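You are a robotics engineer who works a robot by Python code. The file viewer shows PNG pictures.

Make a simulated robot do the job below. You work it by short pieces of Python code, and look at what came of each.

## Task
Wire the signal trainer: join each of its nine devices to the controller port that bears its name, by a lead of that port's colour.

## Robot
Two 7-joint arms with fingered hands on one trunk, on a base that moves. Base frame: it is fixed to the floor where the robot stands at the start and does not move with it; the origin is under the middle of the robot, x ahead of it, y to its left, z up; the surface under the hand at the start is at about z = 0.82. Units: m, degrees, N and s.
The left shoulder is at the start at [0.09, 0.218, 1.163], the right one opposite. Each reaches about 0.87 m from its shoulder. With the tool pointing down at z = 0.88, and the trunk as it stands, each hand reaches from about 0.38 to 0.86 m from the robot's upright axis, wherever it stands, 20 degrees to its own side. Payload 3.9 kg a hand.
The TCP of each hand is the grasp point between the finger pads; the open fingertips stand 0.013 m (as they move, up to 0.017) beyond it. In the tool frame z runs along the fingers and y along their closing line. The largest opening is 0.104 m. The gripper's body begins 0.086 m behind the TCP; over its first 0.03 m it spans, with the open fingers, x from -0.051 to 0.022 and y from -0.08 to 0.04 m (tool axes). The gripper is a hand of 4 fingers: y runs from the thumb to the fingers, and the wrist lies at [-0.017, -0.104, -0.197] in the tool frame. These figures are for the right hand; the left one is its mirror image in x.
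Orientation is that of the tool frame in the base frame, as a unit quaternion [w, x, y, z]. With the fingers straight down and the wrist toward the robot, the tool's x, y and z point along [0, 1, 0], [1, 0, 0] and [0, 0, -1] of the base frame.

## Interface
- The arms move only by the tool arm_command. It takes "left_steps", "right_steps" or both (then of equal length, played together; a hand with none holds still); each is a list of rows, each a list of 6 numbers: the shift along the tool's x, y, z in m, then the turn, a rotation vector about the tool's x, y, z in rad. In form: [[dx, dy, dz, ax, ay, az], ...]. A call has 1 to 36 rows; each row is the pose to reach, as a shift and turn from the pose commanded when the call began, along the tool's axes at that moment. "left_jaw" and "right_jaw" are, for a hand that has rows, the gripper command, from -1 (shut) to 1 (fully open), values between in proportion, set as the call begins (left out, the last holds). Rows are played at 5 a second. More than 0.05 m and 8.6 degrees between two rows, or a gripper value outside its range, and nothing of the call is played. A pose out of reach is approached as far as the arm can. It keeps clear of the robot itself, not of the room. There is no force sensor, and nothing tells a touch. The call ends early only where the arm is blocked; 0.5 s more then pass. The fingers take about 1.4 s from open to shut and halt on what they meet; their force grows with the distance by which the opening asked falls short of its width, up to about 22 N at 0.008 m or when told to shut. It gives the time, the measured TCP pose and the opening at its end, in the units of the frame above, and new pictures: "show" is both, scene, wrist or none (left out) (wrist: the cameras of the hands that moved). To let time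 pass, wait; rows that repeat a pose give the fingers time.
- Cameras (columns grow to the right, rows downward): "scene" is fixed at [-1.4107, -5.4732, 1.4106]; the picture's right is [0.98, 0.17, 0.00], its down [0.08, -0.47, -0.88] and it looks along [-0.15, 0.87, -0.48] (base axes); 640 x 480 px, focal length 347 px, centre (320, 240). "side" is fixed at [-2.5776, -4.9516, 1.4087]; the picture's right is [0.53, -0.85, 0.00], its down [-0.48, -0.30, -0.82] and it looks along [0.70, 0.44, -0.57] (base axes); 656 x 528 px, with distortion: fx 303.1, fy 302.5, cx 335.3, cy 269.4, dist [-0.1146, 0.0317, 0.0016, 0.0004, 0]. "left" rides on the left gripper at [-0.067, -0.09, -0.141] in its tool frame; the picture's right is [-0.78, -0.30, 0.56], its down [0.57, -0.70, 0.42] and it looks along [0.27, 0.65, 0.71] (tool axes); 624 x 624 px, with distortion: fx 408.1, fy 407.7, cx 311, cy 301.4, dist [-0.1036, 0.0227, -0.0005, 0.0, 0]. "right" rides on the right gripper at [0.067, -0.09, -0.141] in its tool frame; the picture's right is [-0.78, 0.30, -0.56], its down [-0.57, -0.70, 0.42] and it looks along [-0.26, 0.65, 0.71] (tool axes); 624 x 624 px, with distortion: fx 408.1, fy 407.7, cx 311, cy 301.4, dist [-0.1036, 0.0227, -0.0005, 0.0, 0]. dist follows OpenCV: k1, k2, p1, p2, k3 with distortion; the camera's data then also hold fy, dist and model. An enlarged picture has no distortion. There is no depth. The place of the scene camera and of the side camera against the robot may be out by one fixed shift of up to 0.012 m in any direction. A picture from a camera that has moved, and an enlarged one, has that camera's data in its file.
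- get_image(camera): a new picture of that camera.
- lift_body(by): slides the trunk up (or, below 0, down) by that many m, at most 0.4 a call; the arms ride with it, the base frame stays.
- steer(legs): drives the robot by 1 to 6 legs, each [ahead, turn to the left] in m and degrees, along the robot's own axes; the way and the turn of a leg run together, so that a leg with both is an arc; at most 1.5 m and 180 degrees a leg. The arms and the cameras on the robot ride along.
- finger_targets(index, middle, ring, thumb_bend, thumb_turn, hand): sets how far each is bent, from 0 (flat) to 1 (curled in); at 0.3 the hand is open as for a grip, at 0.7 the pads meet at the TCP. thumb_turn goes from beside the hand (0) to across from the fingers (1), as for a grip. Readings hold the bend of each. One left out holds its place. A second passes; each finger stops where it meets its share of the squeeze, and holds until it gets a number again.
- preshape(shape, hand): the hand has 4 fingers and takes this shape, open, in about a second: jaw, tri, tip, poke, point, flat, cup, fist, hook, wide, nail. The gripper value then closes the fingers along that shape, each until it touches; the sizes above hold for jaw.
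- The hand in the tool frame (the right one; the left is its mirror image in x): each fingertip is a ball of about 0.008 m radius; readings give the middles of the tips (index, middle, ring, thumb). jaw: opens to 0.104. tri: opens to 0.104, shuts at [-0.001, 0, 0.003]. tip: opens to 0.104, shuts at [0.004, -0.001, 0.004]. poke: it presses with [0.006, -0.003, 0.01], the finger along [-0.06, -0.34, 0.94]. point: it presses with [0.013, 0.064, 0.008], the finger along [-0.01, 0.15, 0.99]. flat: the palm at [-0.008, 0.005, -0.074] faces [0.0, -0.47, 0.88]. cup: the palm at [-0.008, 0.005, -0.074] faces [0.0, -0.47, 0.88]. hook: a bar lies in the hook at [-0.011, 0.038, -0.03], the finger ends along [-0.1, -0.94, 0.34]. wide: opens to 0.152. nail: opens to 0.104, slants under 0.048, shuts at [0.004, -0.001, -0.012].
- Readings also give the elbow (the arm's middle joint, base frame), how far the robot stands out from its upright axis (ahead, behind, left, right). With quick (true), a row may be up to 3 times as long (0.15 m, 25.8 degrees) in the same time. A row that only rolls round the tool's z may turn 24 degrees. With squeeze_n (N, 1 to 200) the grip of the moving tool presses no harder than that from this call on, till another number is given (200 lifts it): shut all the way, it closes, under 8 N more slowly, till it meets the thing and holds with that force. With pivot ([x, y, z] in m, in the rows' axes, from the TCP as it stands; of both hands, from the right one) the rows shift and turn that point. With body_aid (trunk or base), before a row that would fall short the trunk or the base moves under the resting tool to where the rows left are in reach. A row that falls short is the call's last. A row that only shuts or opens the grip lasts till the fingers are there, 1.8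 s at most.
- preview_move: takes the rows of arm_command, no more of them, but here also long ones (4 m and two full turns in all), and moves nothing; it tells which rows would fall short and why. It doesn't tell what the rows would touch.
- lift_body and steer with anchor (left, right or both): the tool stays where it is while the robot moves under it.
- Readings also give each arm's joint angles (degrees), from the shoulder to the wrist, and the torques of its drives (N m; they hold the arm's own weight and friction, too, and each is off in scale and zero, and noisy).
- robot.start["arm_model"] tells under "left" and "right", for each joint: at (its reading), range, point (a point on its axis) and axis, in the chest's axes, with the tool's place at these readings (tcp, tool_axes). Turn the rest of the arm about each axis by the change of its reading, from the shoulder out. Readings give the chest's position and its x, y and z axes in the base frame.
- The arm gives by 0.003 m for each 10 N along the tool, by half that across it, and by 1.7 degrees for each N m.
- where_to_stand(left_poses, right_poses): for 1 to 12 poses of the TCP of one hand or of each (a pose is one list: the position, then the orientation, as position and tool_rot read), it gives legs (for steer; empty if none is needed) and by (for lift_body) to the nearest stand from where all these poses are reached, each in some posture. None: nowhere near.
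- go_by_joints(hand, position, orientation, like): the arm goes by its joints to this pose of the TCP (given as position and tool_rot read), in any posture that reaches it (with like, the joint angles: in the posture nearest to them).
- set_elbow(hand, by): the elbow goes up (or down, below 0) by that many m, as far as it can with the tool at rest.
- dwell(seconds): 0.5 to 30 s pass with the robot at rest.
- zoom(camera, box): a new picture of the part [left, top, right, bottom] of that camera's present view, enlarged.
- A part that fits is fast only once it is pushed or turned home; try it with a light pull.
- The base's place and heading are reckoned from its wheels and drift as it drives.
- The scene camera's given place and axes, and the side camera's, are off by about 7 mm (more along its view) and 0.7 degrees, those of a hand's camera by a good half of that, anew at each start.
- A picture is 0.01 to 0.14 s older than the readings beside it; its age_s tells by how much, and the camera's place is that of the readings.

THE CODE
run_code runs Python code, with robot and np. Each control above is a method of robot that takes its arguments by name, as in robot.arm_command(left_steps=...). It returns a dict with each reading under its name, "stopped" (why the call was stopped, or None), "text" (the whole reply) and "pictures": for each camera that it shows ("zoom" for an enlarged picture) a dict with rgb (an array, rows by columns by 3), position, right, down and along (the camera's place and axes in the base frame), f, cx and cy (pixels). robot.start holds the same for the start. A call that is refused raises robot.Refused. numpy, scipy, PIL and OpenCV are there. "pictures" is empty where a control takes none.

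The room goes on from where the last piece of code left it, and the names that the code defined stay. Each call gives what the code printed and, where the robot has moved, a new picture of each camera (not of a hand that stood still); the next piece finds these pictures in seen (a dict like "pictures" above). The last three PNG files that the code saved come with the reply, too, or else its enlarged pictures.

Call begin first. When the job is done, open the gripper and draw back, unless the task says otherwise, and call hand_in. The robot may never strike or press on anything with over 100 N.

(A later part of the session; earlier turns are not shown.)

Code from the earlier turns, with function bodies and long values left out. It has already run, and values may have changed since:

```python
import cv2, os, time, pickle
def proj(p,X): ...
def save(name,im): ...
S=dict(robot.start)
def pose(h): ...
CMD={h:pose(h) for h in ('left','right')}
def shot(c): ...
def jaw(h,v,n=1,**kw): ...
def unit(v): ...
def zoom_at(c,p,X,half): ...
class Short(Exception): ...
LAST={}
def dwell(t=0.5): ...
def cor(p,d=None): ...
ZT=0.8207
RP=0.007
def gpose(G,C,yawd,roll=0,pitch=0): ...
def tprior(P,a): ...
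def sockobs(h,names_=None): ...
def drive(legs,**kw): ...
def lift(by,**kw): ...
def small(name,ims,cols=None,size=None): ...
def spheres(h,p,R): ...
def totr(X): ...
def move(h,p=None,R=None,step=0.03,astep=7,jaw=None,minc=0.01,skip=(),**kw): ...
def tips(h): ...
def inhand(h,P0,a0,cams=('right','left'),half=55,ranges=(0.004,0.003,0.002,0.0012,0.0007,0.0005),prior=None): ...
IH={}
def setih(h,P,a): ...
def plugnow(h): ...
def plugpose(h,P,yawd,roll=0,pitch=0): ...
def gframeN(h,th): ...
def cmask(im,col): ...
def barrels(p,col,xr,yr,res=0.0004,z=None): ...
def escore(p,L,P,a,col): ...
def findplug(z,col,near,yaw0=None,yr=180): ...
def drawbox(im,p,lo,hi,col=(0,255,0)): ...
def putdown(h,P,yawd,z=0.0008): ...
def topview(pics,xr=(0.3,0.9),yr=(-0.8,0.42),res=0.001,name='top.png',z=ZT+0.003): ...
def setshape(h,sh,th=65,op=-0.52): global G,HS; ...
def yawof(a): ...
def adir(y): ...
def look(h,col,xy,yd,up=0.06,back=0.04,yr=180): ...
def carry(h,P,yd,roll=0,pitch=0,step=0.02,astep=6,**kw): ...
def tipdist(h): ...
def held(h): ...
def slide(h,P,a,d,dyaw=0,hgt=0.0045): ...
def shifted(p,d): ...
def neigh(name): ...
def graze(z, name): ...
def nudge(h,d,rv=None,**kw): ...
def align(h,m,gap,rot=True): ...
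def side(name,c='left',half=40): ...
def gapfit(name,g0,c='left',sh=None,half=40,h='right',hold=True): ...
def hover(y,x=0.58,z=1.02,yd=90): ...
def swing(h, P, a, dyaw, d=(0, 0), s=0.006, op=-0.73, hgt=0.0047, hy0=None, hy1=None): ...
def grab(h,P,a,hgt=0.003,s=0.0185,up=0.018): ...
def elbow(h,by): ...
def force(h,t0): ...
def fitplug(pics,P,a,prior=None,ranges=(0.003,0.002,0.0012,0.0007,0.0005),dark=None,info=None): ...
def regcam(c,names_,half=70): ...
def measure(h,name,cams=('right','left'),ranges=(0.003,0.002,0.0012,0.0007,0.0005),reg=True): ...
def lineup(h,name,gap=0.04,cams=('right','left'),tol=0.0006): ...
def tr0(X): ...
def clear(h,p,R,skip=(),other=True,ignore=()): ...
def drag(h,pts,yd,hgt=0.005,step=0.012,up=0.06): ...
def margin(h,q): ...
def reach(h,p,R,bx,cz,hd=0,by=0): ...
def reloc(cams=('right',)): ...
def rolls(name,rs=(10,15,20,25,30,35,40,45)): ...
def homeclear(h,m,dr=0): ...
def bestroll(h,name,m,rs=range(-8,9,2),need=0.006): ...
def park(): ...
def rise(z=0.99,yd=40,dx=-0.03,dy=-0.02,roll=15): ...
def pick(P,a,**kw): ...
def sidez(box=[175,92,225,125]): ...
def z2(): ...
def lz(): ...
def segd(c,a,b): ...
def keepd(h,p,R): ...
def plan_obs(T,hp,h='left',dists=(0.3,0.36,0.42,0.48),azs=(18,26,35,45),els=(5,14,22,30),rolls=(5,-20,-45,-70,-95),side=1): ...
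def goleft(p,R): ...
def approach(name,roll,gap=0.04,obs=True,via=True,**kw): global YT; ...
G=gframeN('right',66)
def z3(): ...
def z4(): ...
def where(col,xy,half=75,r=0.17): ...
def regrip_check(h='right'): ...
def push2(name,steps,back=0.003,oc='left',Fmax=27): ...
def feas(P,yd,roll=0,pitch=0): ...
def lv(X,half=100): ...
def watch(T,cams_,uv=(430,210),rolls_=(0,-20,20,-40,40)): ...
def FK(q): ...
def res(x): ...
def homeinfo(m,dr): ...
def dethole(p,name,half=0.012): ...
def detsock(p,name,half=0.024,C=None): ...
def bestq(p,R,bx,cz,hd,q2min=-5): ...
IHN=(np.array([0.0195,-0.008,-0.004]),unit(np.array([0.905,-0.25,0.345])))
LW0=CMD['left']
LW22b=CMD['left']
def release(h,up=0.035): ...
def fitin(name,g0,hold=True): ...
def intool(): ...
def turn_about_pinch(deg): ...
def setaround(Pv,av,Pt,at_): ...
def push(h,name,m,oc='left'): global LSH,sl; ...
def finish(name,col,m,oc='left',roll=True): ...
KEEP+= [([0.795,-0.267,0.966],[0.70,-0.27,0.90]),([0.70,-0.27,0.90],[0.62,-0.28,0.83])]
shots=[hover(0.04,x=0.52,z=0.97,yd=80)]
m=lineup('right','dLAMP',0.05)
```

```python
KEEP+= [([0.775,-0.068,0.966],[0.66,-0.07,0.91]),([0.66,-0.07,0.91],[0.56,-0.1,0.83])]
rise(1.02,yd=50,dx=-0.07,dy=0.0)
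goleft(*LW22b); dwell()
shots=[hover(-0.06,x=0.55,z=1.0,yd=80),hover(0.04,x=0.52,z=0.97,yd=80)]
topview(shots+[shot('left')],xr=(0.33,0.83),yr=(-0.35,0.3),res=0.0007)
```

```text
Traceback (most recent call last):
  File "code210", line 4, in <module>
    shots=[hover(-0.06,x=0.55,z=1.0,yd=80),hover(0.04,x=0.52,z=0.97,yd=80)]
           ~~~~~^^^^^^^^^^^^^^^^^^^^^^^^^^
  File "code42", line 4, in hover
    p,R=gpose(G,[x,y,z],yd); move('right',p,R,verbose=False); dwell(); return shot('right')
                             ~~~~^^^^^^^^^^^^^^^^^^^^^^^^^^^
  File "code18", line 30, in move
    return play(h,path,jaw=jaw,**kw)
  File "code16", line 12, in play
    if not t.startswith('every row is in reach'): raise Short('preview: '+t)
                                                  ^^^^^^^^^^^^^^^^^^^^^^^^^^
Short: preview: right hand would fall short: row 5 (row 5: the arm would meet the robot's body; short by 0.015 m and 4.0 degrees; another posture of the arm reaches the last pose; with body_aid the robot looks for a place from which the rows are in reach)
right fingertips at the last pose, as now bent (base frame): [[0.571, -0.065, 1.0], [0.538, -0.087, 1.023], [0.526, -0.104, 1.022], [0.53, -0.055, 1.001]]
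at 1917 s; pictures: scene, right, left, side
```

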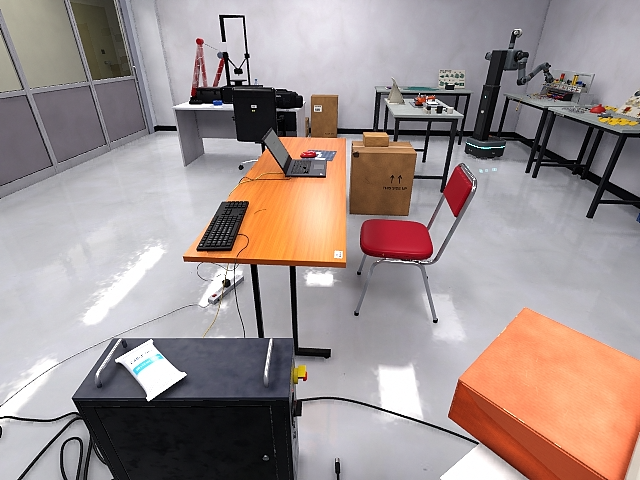

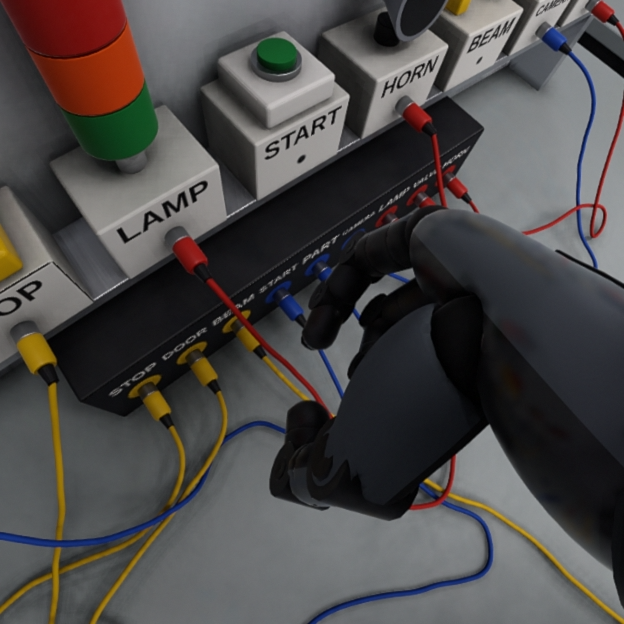

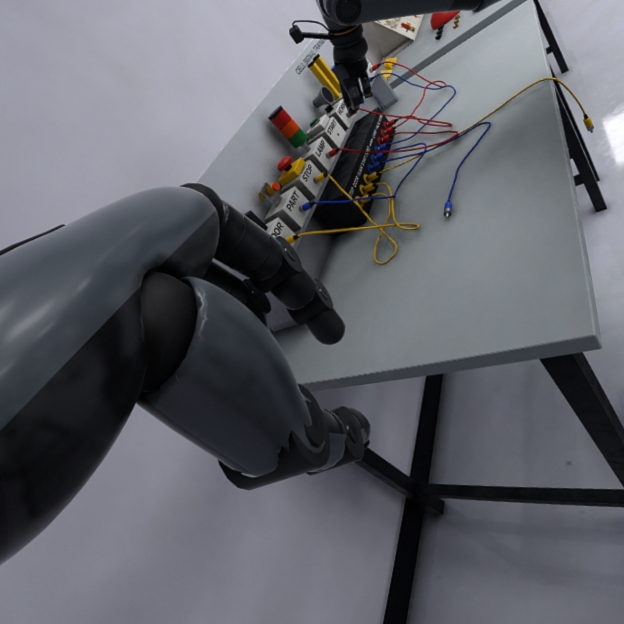

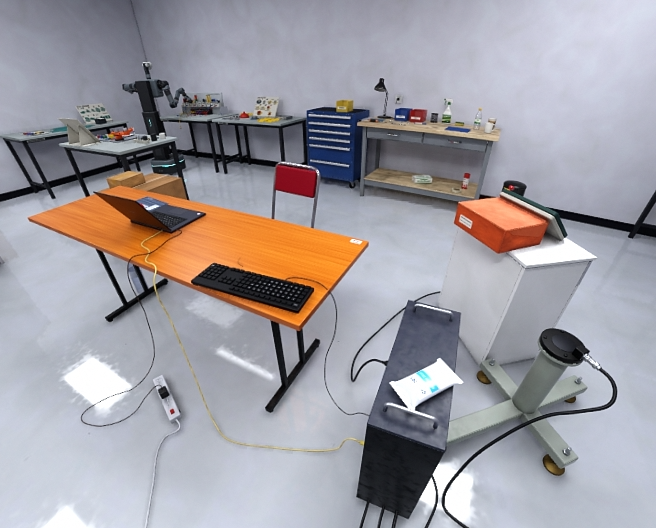

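```python
s0=shot('right')
shots=[hover(0.05,x=0.57,z=0.98,yd=80)]
topview(shots+[s0],xr=(0.38,0.83),yr=(-0.25,0.3),res=0.0007)
```

```text
at 1919 s; pictures: scene, right, side, top.png
```

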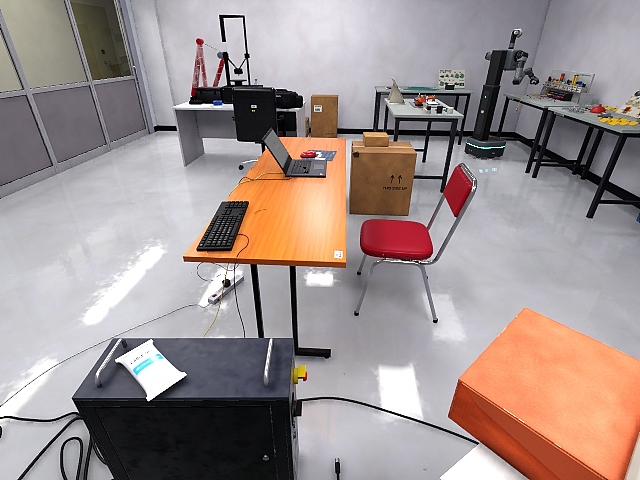

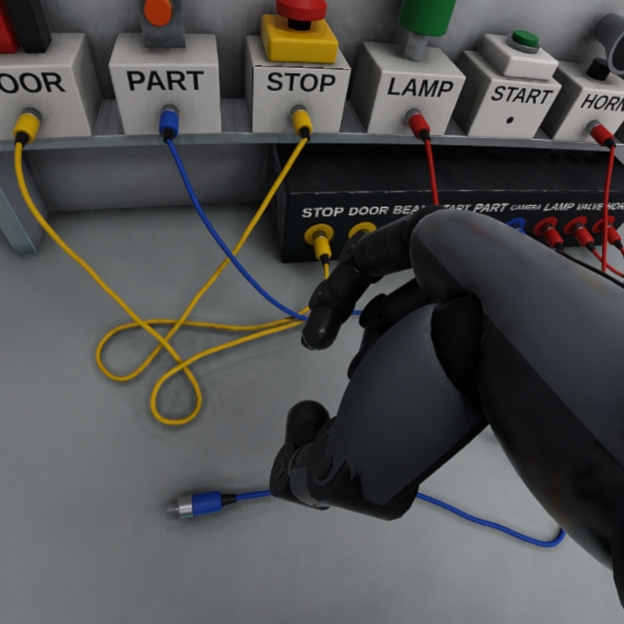

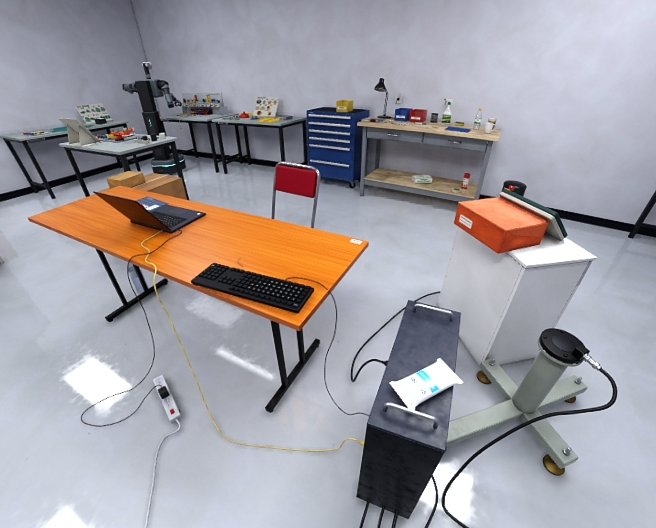

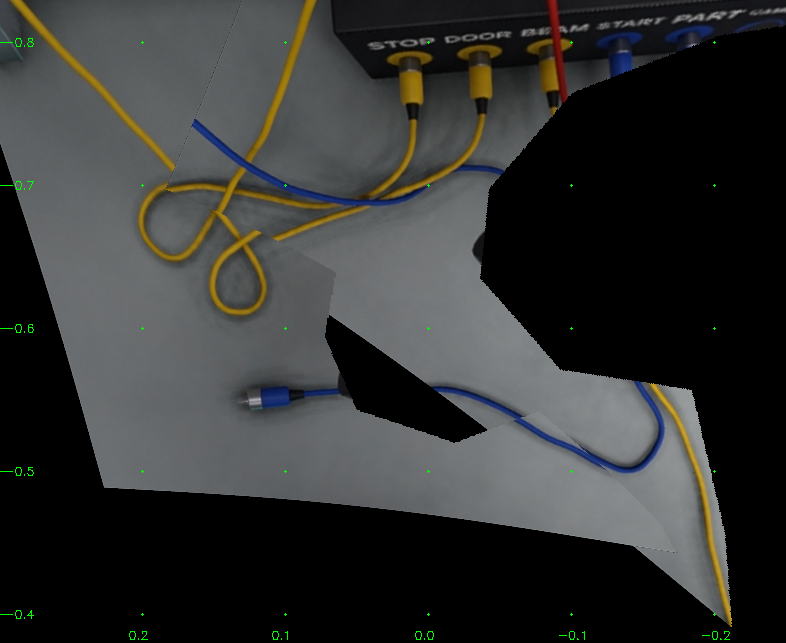

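```python
P,a=look('right','b',[0.552,0.107],92)
save('b.png',LAST['look'])
pick(P,a); IH['right']=IHN
dwell(); b=cor(shot('right')); z=zoom_at('right',b,pose('right')[0]+pose('right')[1]@G[0],90); small('a.png',[z['rgb']],size=500)
```

```text
found [0.548  0.1256 0.8277] yaw 95.8 pitch -0.7 inl 68 76
grab err [ 1.3 -0.7  0.4] w 0.0077 0.0078 tipdist 26.0
at 1927 s; pictures: scene, right, side, b.png, a.png
```

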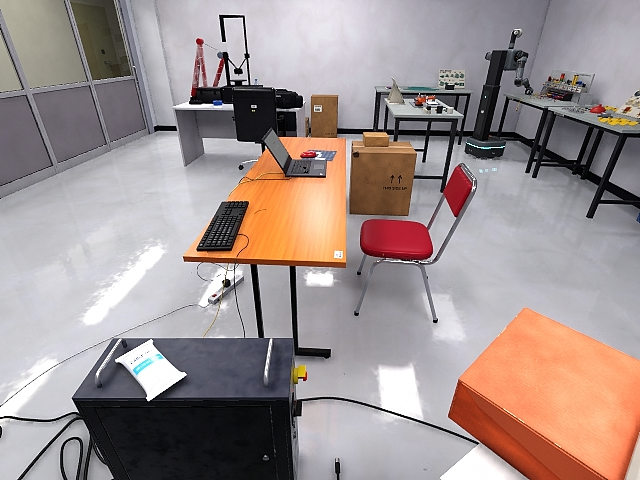

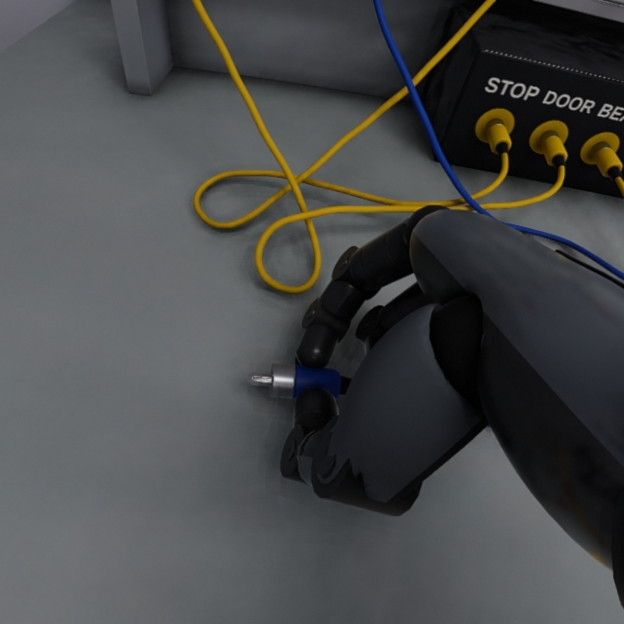

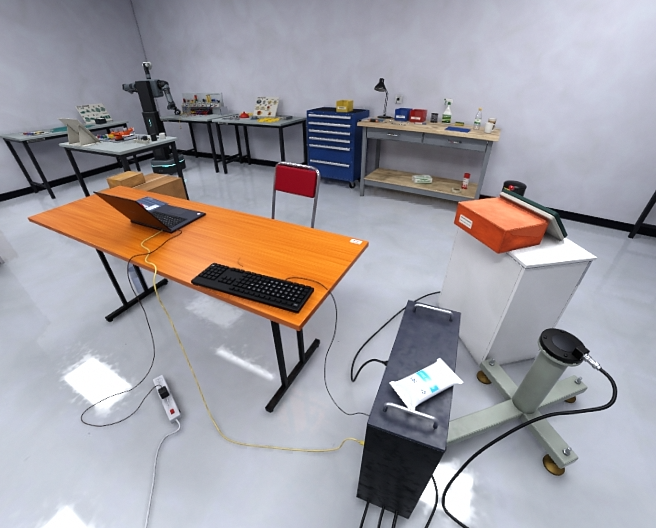

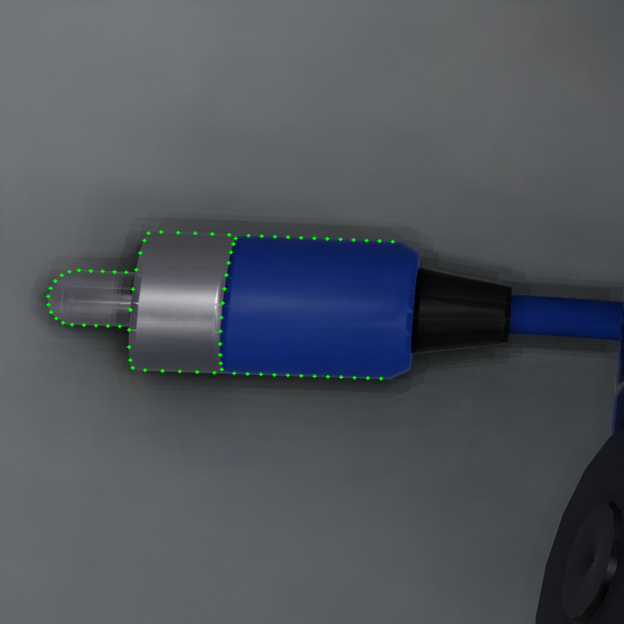

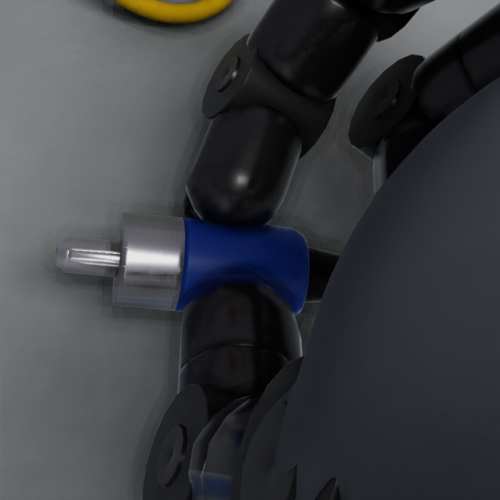

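```python
rolls('dSTART')
carry('right',[0.58,0.09,0.94],75,verbose=False); held('right')
carry('right',[0.63,-0.03,1.01],35,roll=10,verbose=False); held('right')
m=approach('dSTART',22,gap=0.05,els=(10,14,22),azs=(26,35,45))
print(m[2]*1000,m[3]); print([ (dr,homeclear('right',m,dr)) for dr in (-8,-4,0,4,8)])
```

```text
10 (0.0105, 'tmcp', 'dev'); 15 (0.012, 'tmcp', 'dev'); 20 (0.0131, 'tmcp', 'start'); 25 (0.0129, 'tmcp', 'start'); 30 (0.0129, 'tmcp', 'start'); 35 (0.0117, 'ipip', 'shelf'); 40 (0.0088, 'ipip', 'shelf'); 45 (0.0068, 'ipip', 'shelf'); 
right at [ 0.7475 -0.1711  0.9588] err mm [-0.6 -1.   3. ] deg [-0.  -0.2  0.2] w 0.0056 q [11.7, 5.8, 12.0, 102.6, -15.3, -109.4, 116.9] elbow z 1.0405
obs [ 1.75  0.42 26.   14.    5.  ] [0.7549 0.0749 1.0348] [ 52.  10. -54.  45. -39.  45.  74.]
tip(depth,right,up) [-51.29   0.05   1.39] axis(r,u) [-1.   1.1] inl 91 td 24.3 tool [19.7 -6.8 -1.9] [ 0.903 -0.267  0.337]  r:[-2.   1.3 -0.6]1 l:[-0.2 -0.7  2. ]1
tip(depth,right,up) [-49.53   0.5    0.4 ] axis(r,u) [-0.2  0.3] inl 93 td 24.3 tool [18.8 -9.  -2.3] [ 0.902 -0.27   0.336]  r:[-1.5 -0.2 -0.4]1 l:[-0.3 -0.8  2. ]1
tip(depth,right,up) [-49.71   0.51   0.43] axis(r,u) [-0.1  0.2] inl 93 td 24.3 tool [18.8 -8.9 -2.3] [ 0.901 -0.272  0.337]  r:[-1.6 -0.1 -0.4]1 l:[-0.3 -0.8  2.1]1
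tip(depth,right,up) [-49.58  -0.53   0.26] axis(r,u) [-0.1  0.5] inl 88 td 24.3 tool [20.2 -8.  -3.3] [ 0.903 -0.273  0.333]  r:[-1.7 -0.2 -0.4]1 l:[-0.3 -0.8  2.1]1
[-49.5766  -0.5327   0.2645] [-0.1142  0.487 ]
[(-8, (0.0107, 'tmcp', 'dev')), (-4, (0.0119, 'tmcp', 'dev')), (0, (0.0124, 'tmcp', 'start')), (4, (0.0122, 'tmcp', 'start')), (8, (0.0122, 'tmcp', 'start'))]
at 1943 s; pictures: scene, right, left, side, a.png
```

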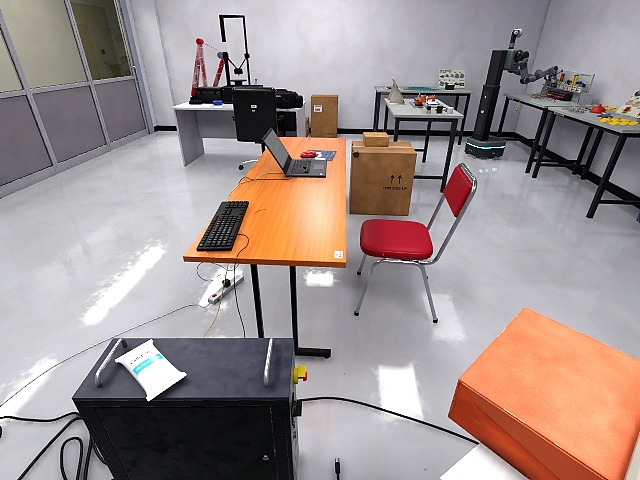

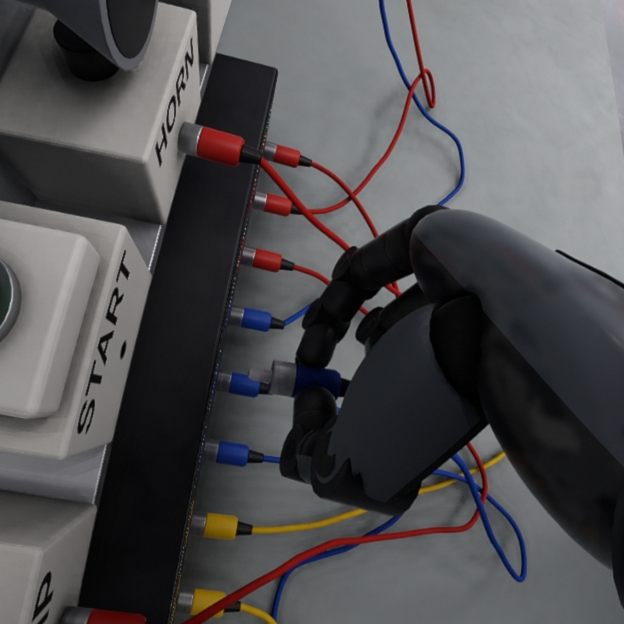

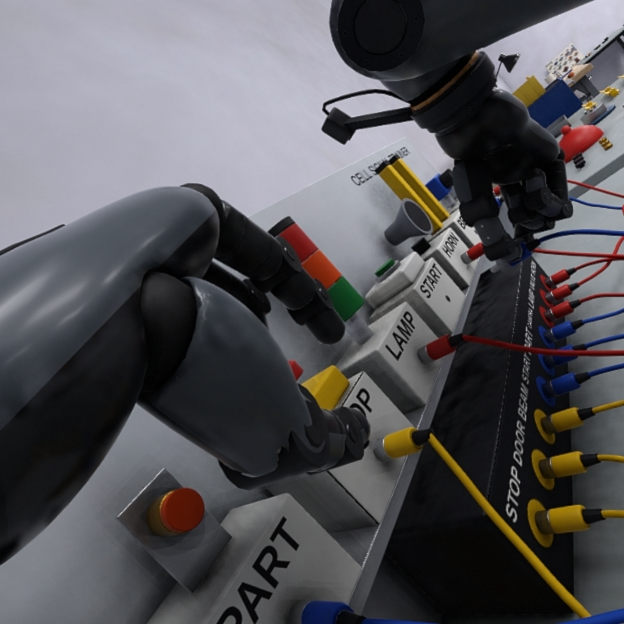

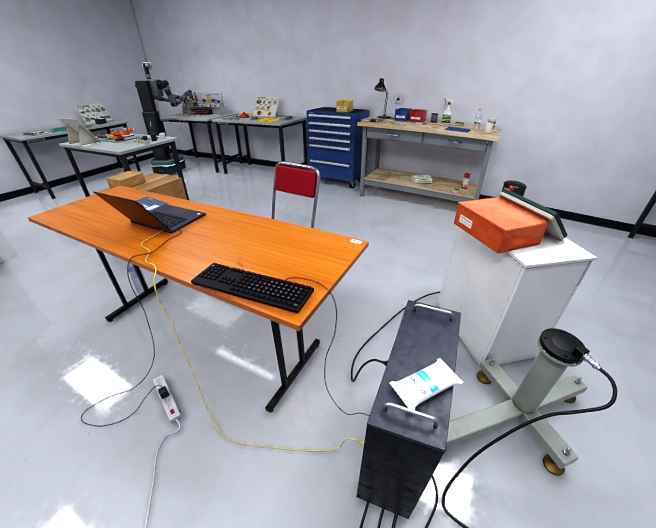

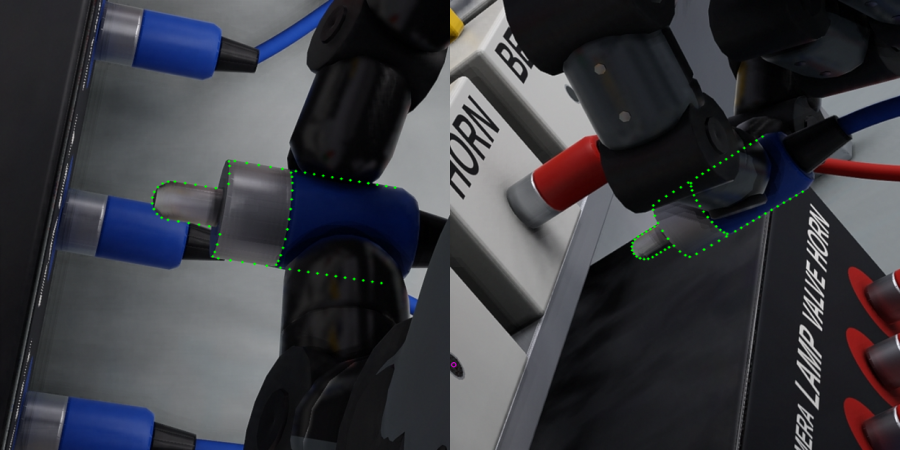

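```python
finish('dSTART','b',m,roll=False)
```

```text
3.5/0.0:1.3 F[3 1 0] | 8.0/0.3:4.5 F[8 1 0] | 12.0/1.0:8.3 F[12  0  0] | 14.5/1.8:10.8 F[12  1 -1] | 16.0/2.8:12.0 F[12  1  0] | 17.5/4.0:12.7 F[14 -1  1] | 18.5/5.5:12.7 F[15 -1  0] | 20.5/5.5:13.2 F[22 -2  0] | 13.5/1.6:12.5 F[ 2  0 -1] | 11.5/1.6:11.2 F[-3  0  0] | 14.0/1.6:11.3 F[ 3 -2  0] click False
release [0.0153, 0.021]
at 1965 s; pictures: scene, right, side, a.png
```

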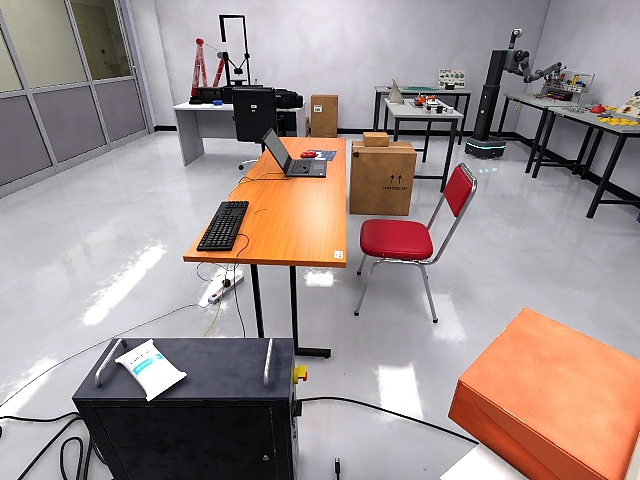

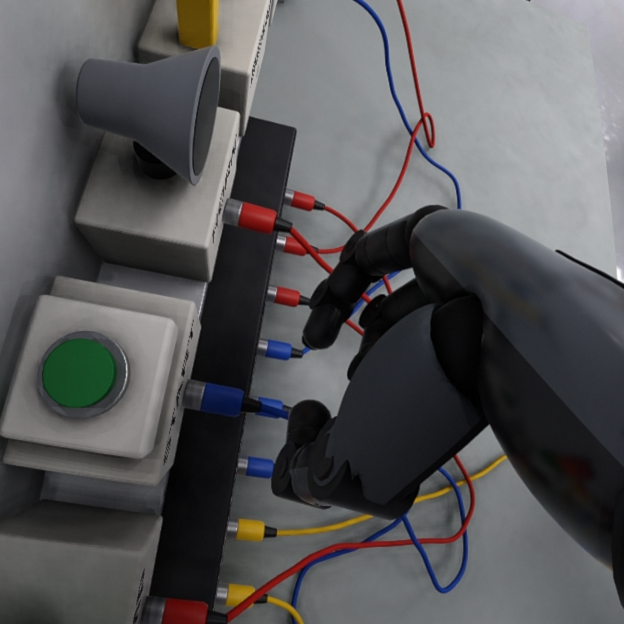

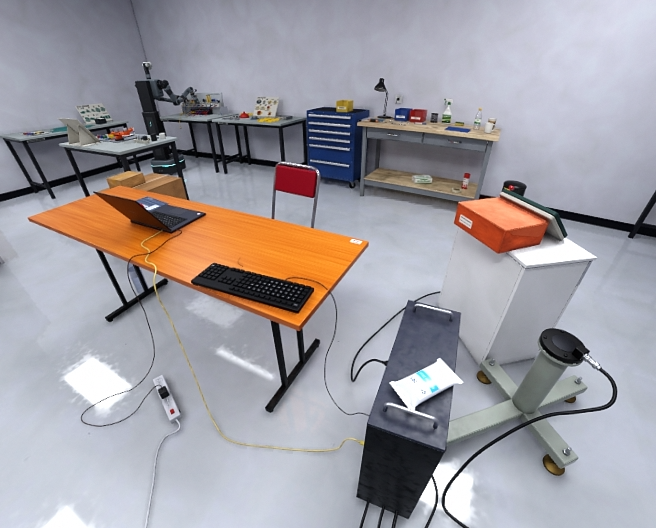

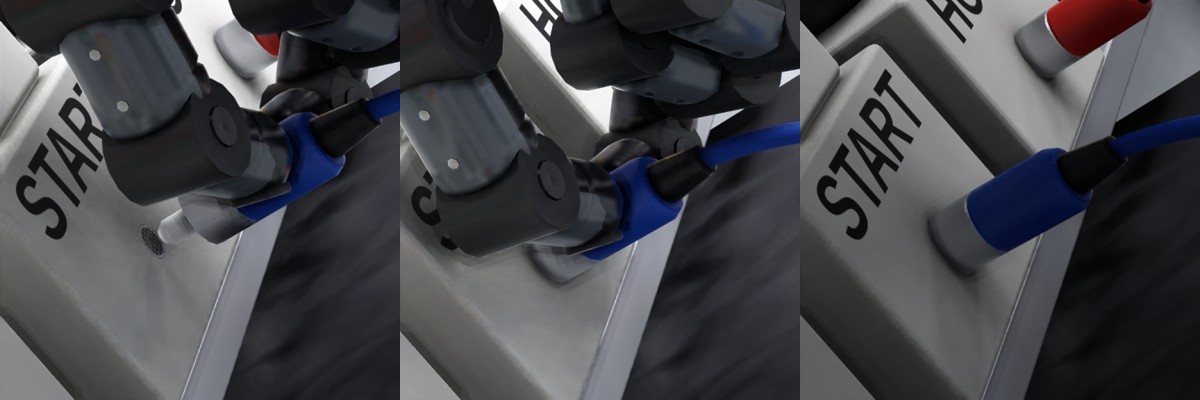

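```python
KEEP+= [([0.785,-0.168,0.966],[0.66,-0.16,0.93]),([0.66,-0.16,0.93],[0.54,-0.07,0.83])]
rise(1.03,yd=50,dx=-0.06,dy=-0.03)
goleft(*LW22b); dwell()
drive([[0,-24]],anchor='right')
drive([[-0.075,0]],anchor='right')
print(S['right_joint angles'],S['left_joint angles'],pose('left')[0])
```

```text
base [0.1178, -0.0037, -0.1] None [0.1181, 0.0004, 1.3115]
base [0.0456, 0.0018, -0.2] None [0.0442, 0.0003, 1.3122]
[29.9, 11.2, -7.7, 89.5, 3.9, -91.5, 80.6] [18.6, 87.3, -31.8, 59.8, -30.6, 92.2, 69.7] [0.5188 0.4804 1.1171]
at 1980 s; pictures: scene, right, left, side
```

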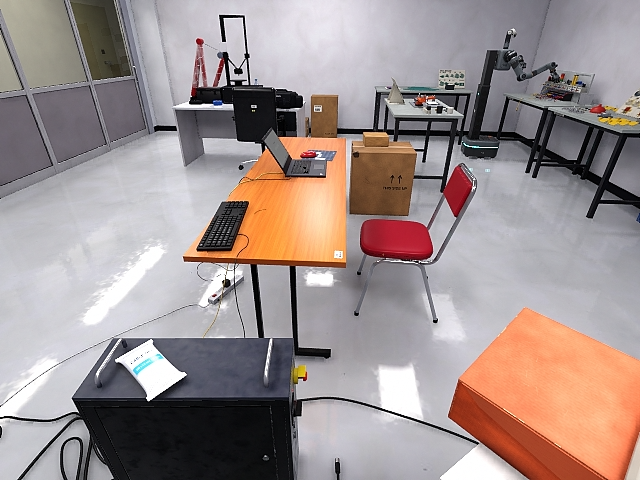

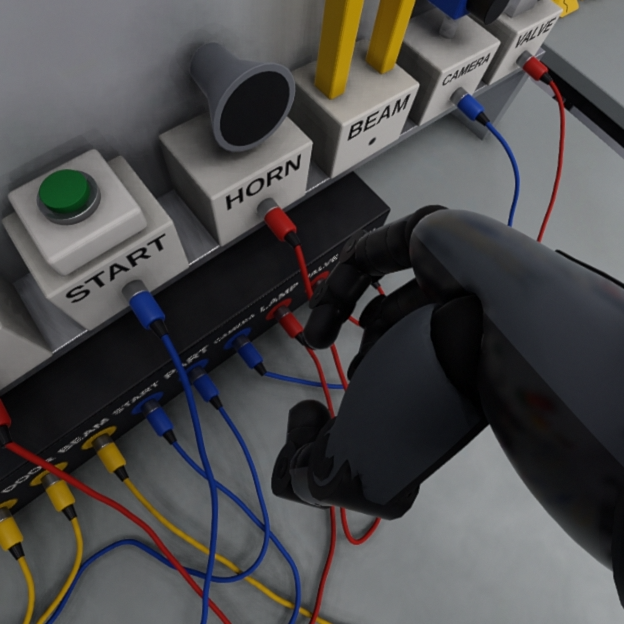

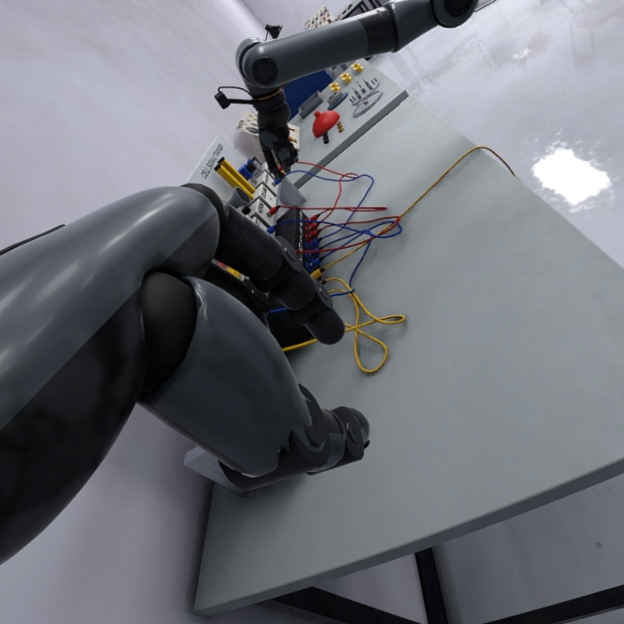

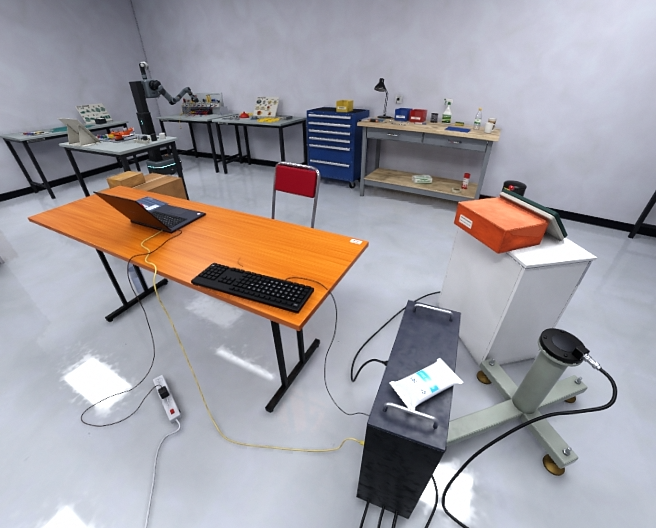

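```python
try: watch([0.42,-0.27,0.80],[(0.32,0.2,1.05),(0.36,0.22,1.08),(0.38,0.28,1.1),(0.42,0.25,1.1)])
except Short as e: print(e); goleft(*LW0)
shots=[hover(-0.22,x=0.56,z=1.02,yd=80),hover(-0.30,x=0.46,z=0.97,yd=80)]
topview(shots+[shot('left')],xr=(0.3,0.85),yr=(-0.6,0.05),res=0.0007)
small('a.png',[lv([0.38,-0.22,0.76],130)],size=600)
```

```text
left at [0.425  0.0912 0.9507] ((0.32, 0.2, 1.05), 0, array([ 15.,  76., -57., 117., -54.,  20.,  94.]))
at 1988 s; pictures: scene, right, left, side, top.png, a.png
```

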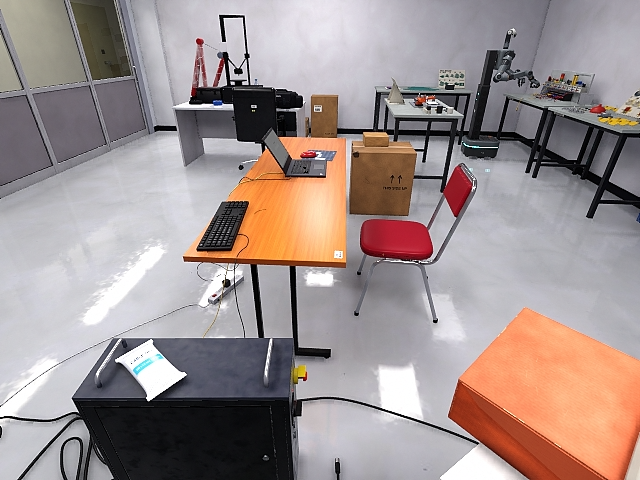

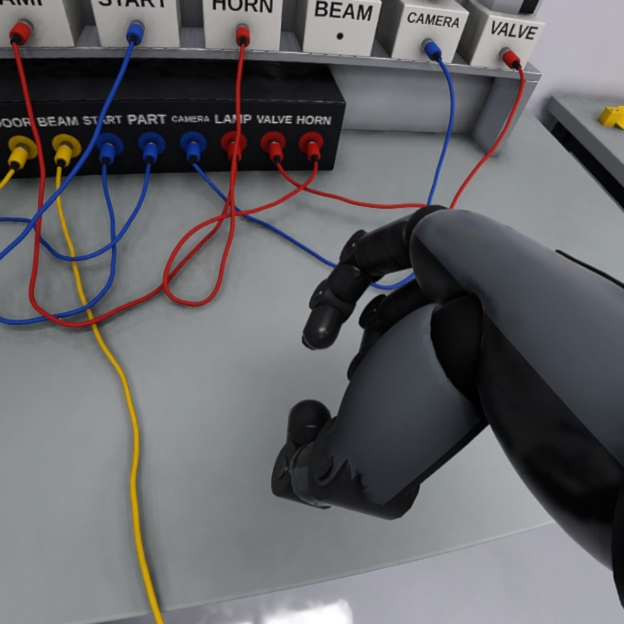

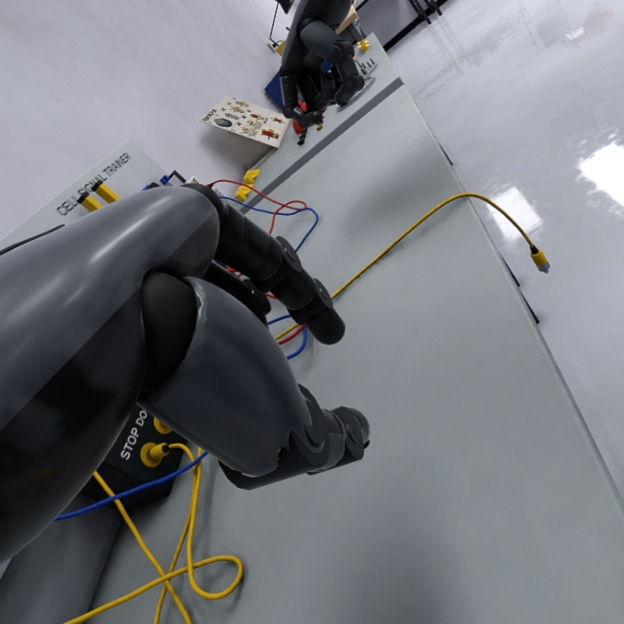

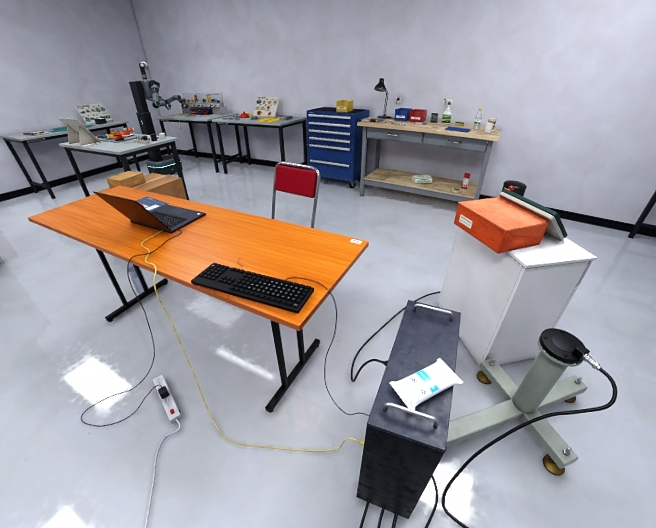

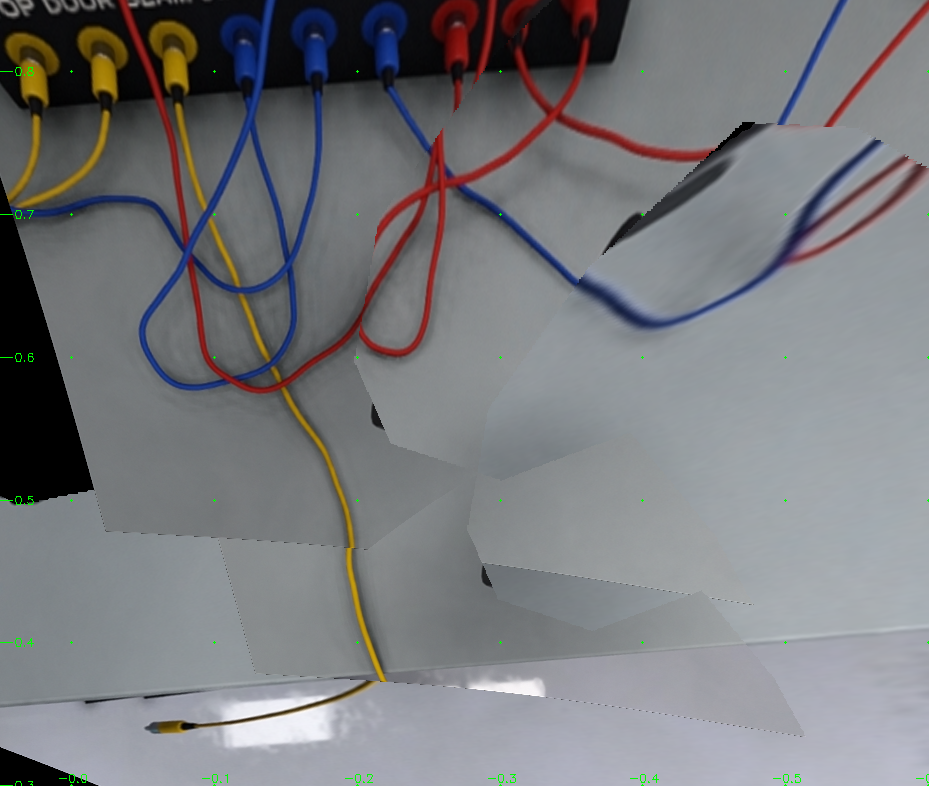

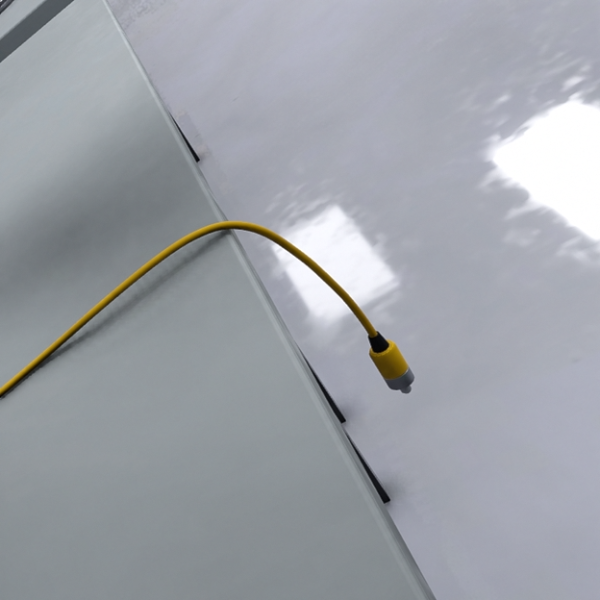

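```python
setshape('right','tip',65,op=-0.93)
def dragon(h,pts,yds,hgt=0.005,step=0.008):
    for q,y in zip(pts,yds): move(h,*gpose(G,np.r_[q,ZT+RP+hgt],y),step=step,minc=0.002,skip=('itip','ttip'),verbose=False)
move('right',*gpose(G,[0.465,-0.16,0.90],90),verbose=False)
move('right',*gpose(G,[0.465,-0.16,ZT+RP+0.015],90),step=0.02,minc=0.002,verbose=False)
move('right',*gpose(G,[0.465,-0.16,ZT+RP+0.004],90),step=0.005,minc=None,verbose=False)
ims=[]
dragon('right',[(0.48,-0.27)],[90],hgt=0.004); dwell(); ims.append(lv([0.42,-0.26,0.79],130))
dragon('right',[(0.50,-0.35)],[90],hgt=0.004); dwell(); ims.append(lv([0.42,-0.26,0.79],130))
small('a.png',ims,size=600)
```

```text
at 2004 s; pictures: scene, right, side, a.png
```

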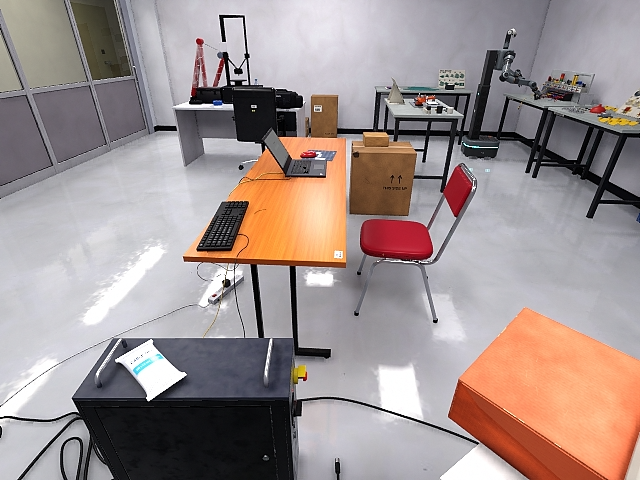

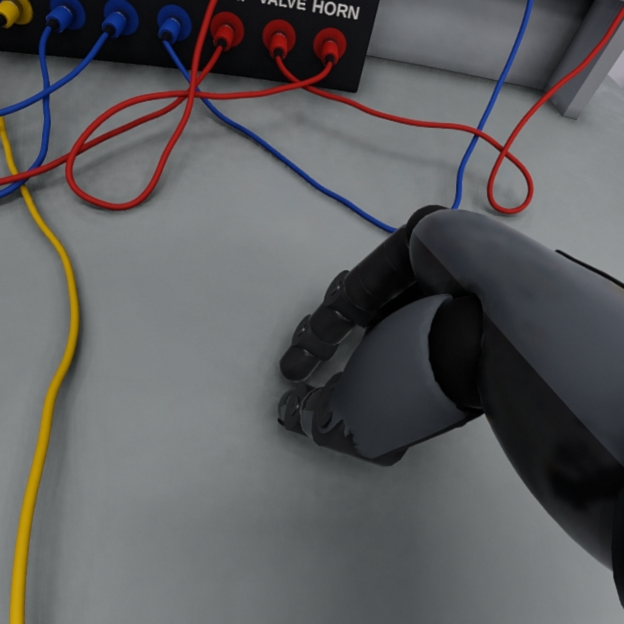

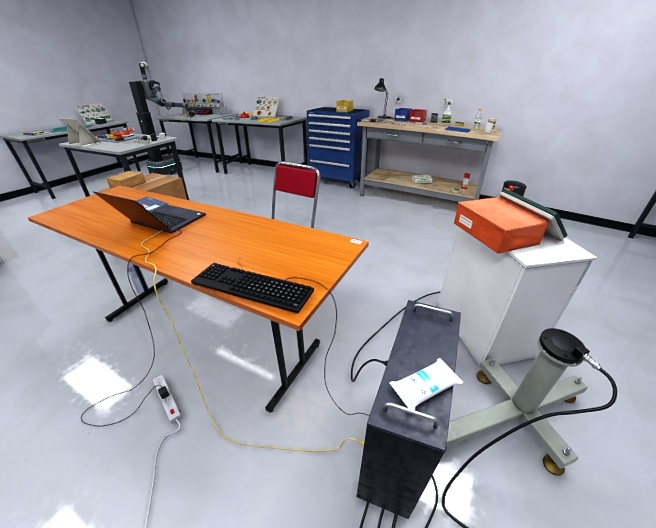

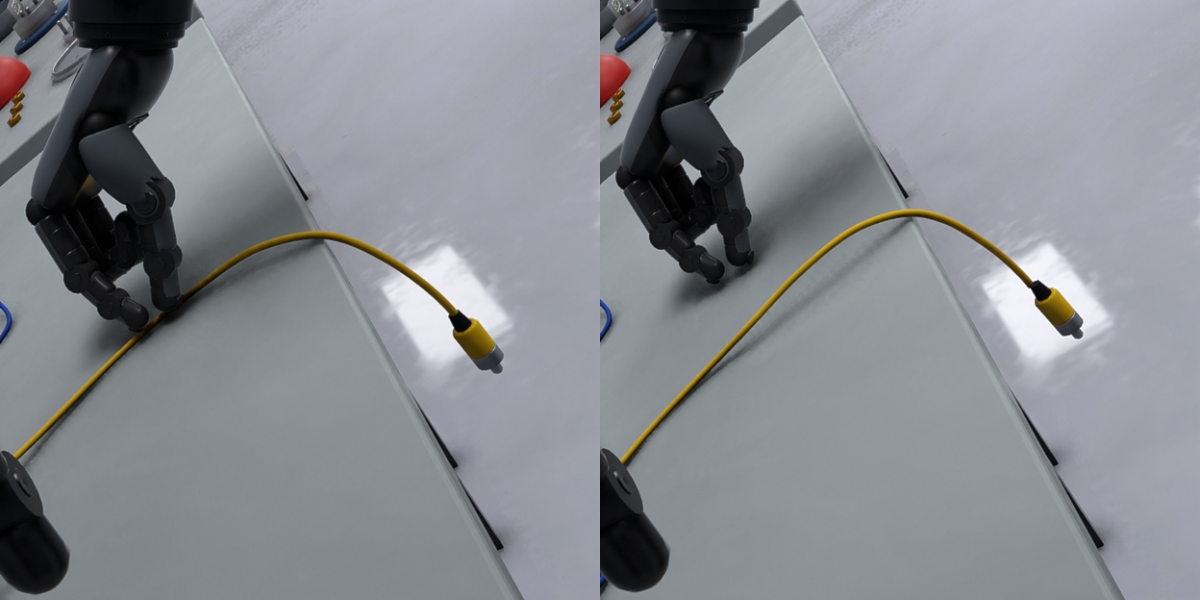

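```python
p,R=CMD['right']; move('right',p+[0,0,0.07],R,step=0.015,minc=None,verbose=False)
setshape('right','nail',63)
move('right',*gpose(G,[0.43,-0.30,0.93],45),verbose=False); dwell()
br=cor(shot('right')); bl=cor(shot('left'))
def ymask(p):
    hsv=cv2.cvtColor(p['rgb'],cv2.COLOR_RGB2HSV); m=((hsv[...,0]>18)&(hsv[...,0]<32)&(hsv[...,1]>130)&(hsv[...,2]>60)).astype(np.uint8)
    return cv2.GaussianBlur(m.astype(np.float32),(0,0),1.5)
def cordtri(pics,xs,yr=(-0.36,-0.15),zr=(ZT-0.02,ZT+0.04)):
    ms=[ymask(p) for p in pics]; out=[]
    for x in xs:
        Y,Z=np.meshgrid(np.arange(*yr,0.0005),np.arange(*zr,0.0005)); X=np.stack([np.full_like(Y,x),Y,Z],-1); sc=1
        for p,m in zip(pics,ms):
            uv=proj(p,X).astype(np.float32); sc=sc*cv2.remap(m,uv[...,0],uv[...,1],cv2.INTER_LINEAR)
        if sc.max()>0.2: w=sc*(sc>0.6*sc.max()); out.append((X*w[...,None]).sum((0,1))/w.sum())
    return np.array(out)
CT=cordtri([br,bl],np.arange(0.37,0.56,0.01)); print((CT-[0,0,ZT]).round(4)); print(S['right_joint angles'])
```

```text
[[ 0.38   -0.282  -0.0006]
 [ 0.39   -0.2774  0.0085]
 [ 0.4    -0.2737  0.0141]
 [ 0.41   -0.2705  0.0169]
 [ 0.42   -0.2674  0.0184]
 [ 0.43   -0.2645  0.0185]
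 [ 0.44   -0.2618  0.0182]
 [ 0.45   -0.2594  0.0167]
 [ 0.46   -0.2568  0.0154]
 [ 0.47   -0.2537  0.0132]
 [ 0.48   -0.2506  0.0119]
 [ 0.49   -0.249   0.01  ]
 [ 0.5    -0.2478  0.0076]
 [ 0.51   -0.2453  0.0062]
 [ 0.52   -0.2421  0.0048]
 [ 0.53   -0.2377  0.0039]
 [ 0.54   -0.2322  0.0033]
 [ 0.55   -0.2261  0.0032]
 [ 0.56   -0.219   0.0028]]
[-37.3, 10.2, -13.5, 131.8, -20.8, -59.8, 81.5]
at 2015 s; pictures: scene, right, side
```

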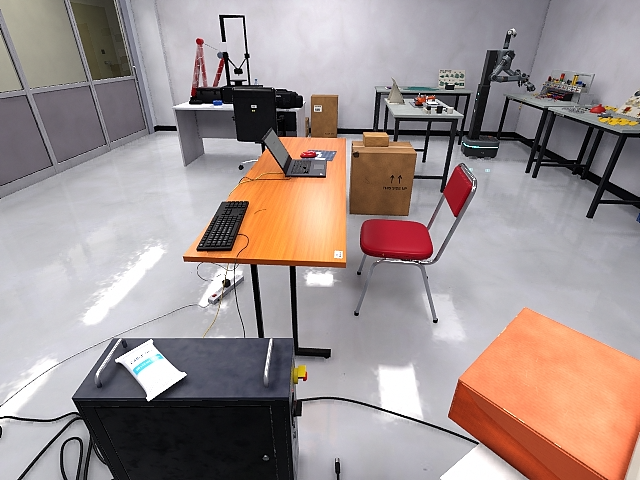

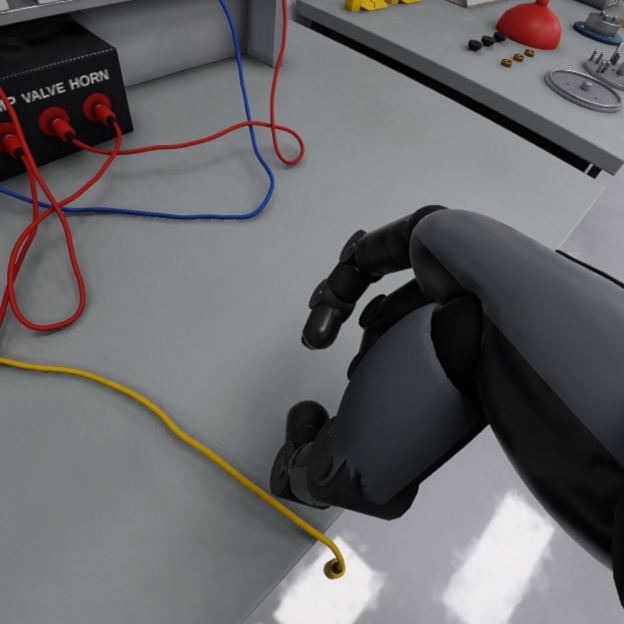

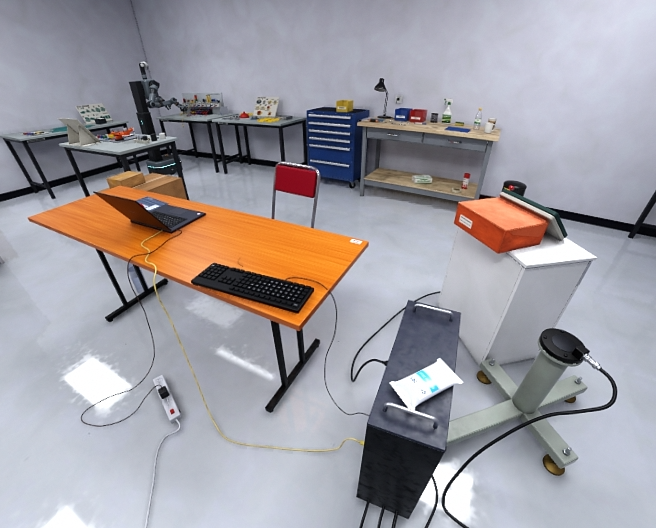

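```python
C=np.array([0.428,-0.265,ZT+0.0135])
move('right',*gpose(G,C+[0,0,0.04],16),verbose=False)
move('right',*gpose(G,C,16),step=0.008,minc=0.001,verbose=True); dwell()
i0=lv([0.42,-0.27,0.83],80)
jaw('right',-1,squeeze_n=6); print(S['right_width'],tipdist('right'))
i1=lv([0.42,-0.27,0.83],80)
move('right',*gpose(G,C+[0.02,-0.005,0.03],16),step=0.008,minc=None); dwell(); print(S['right_width'],tipdist('right'))
small('a.png',[i0,i1,lv([0.42,-0.27,0.83],100)],size=450)
```

```text
right at [ 0.431  -0.2651  0.8208] err mm [ 1.2 -0.  -0. ] deg [-0.2 -0.3  0.1] w 0.0246 q [-27.1, 13.2, -29.1, 108.5, -43.1, -74.1, 132.4] elbow z 1.0467
0.0001 0.01717381728096582
right at [ 0.4497 -0.2687  0.8503] err mm [-0.1  1.4 -0.5] deg [-0.2 -0.1  0.1] w 0.0001 q [-24.6, 12.2, -27.3, 112.0, -40.9, -77.8, 127.1] elbow z 1.0411
0.0001 0.016055217220579693
at 2022 s; pictures: scene, right, side, a.png
```

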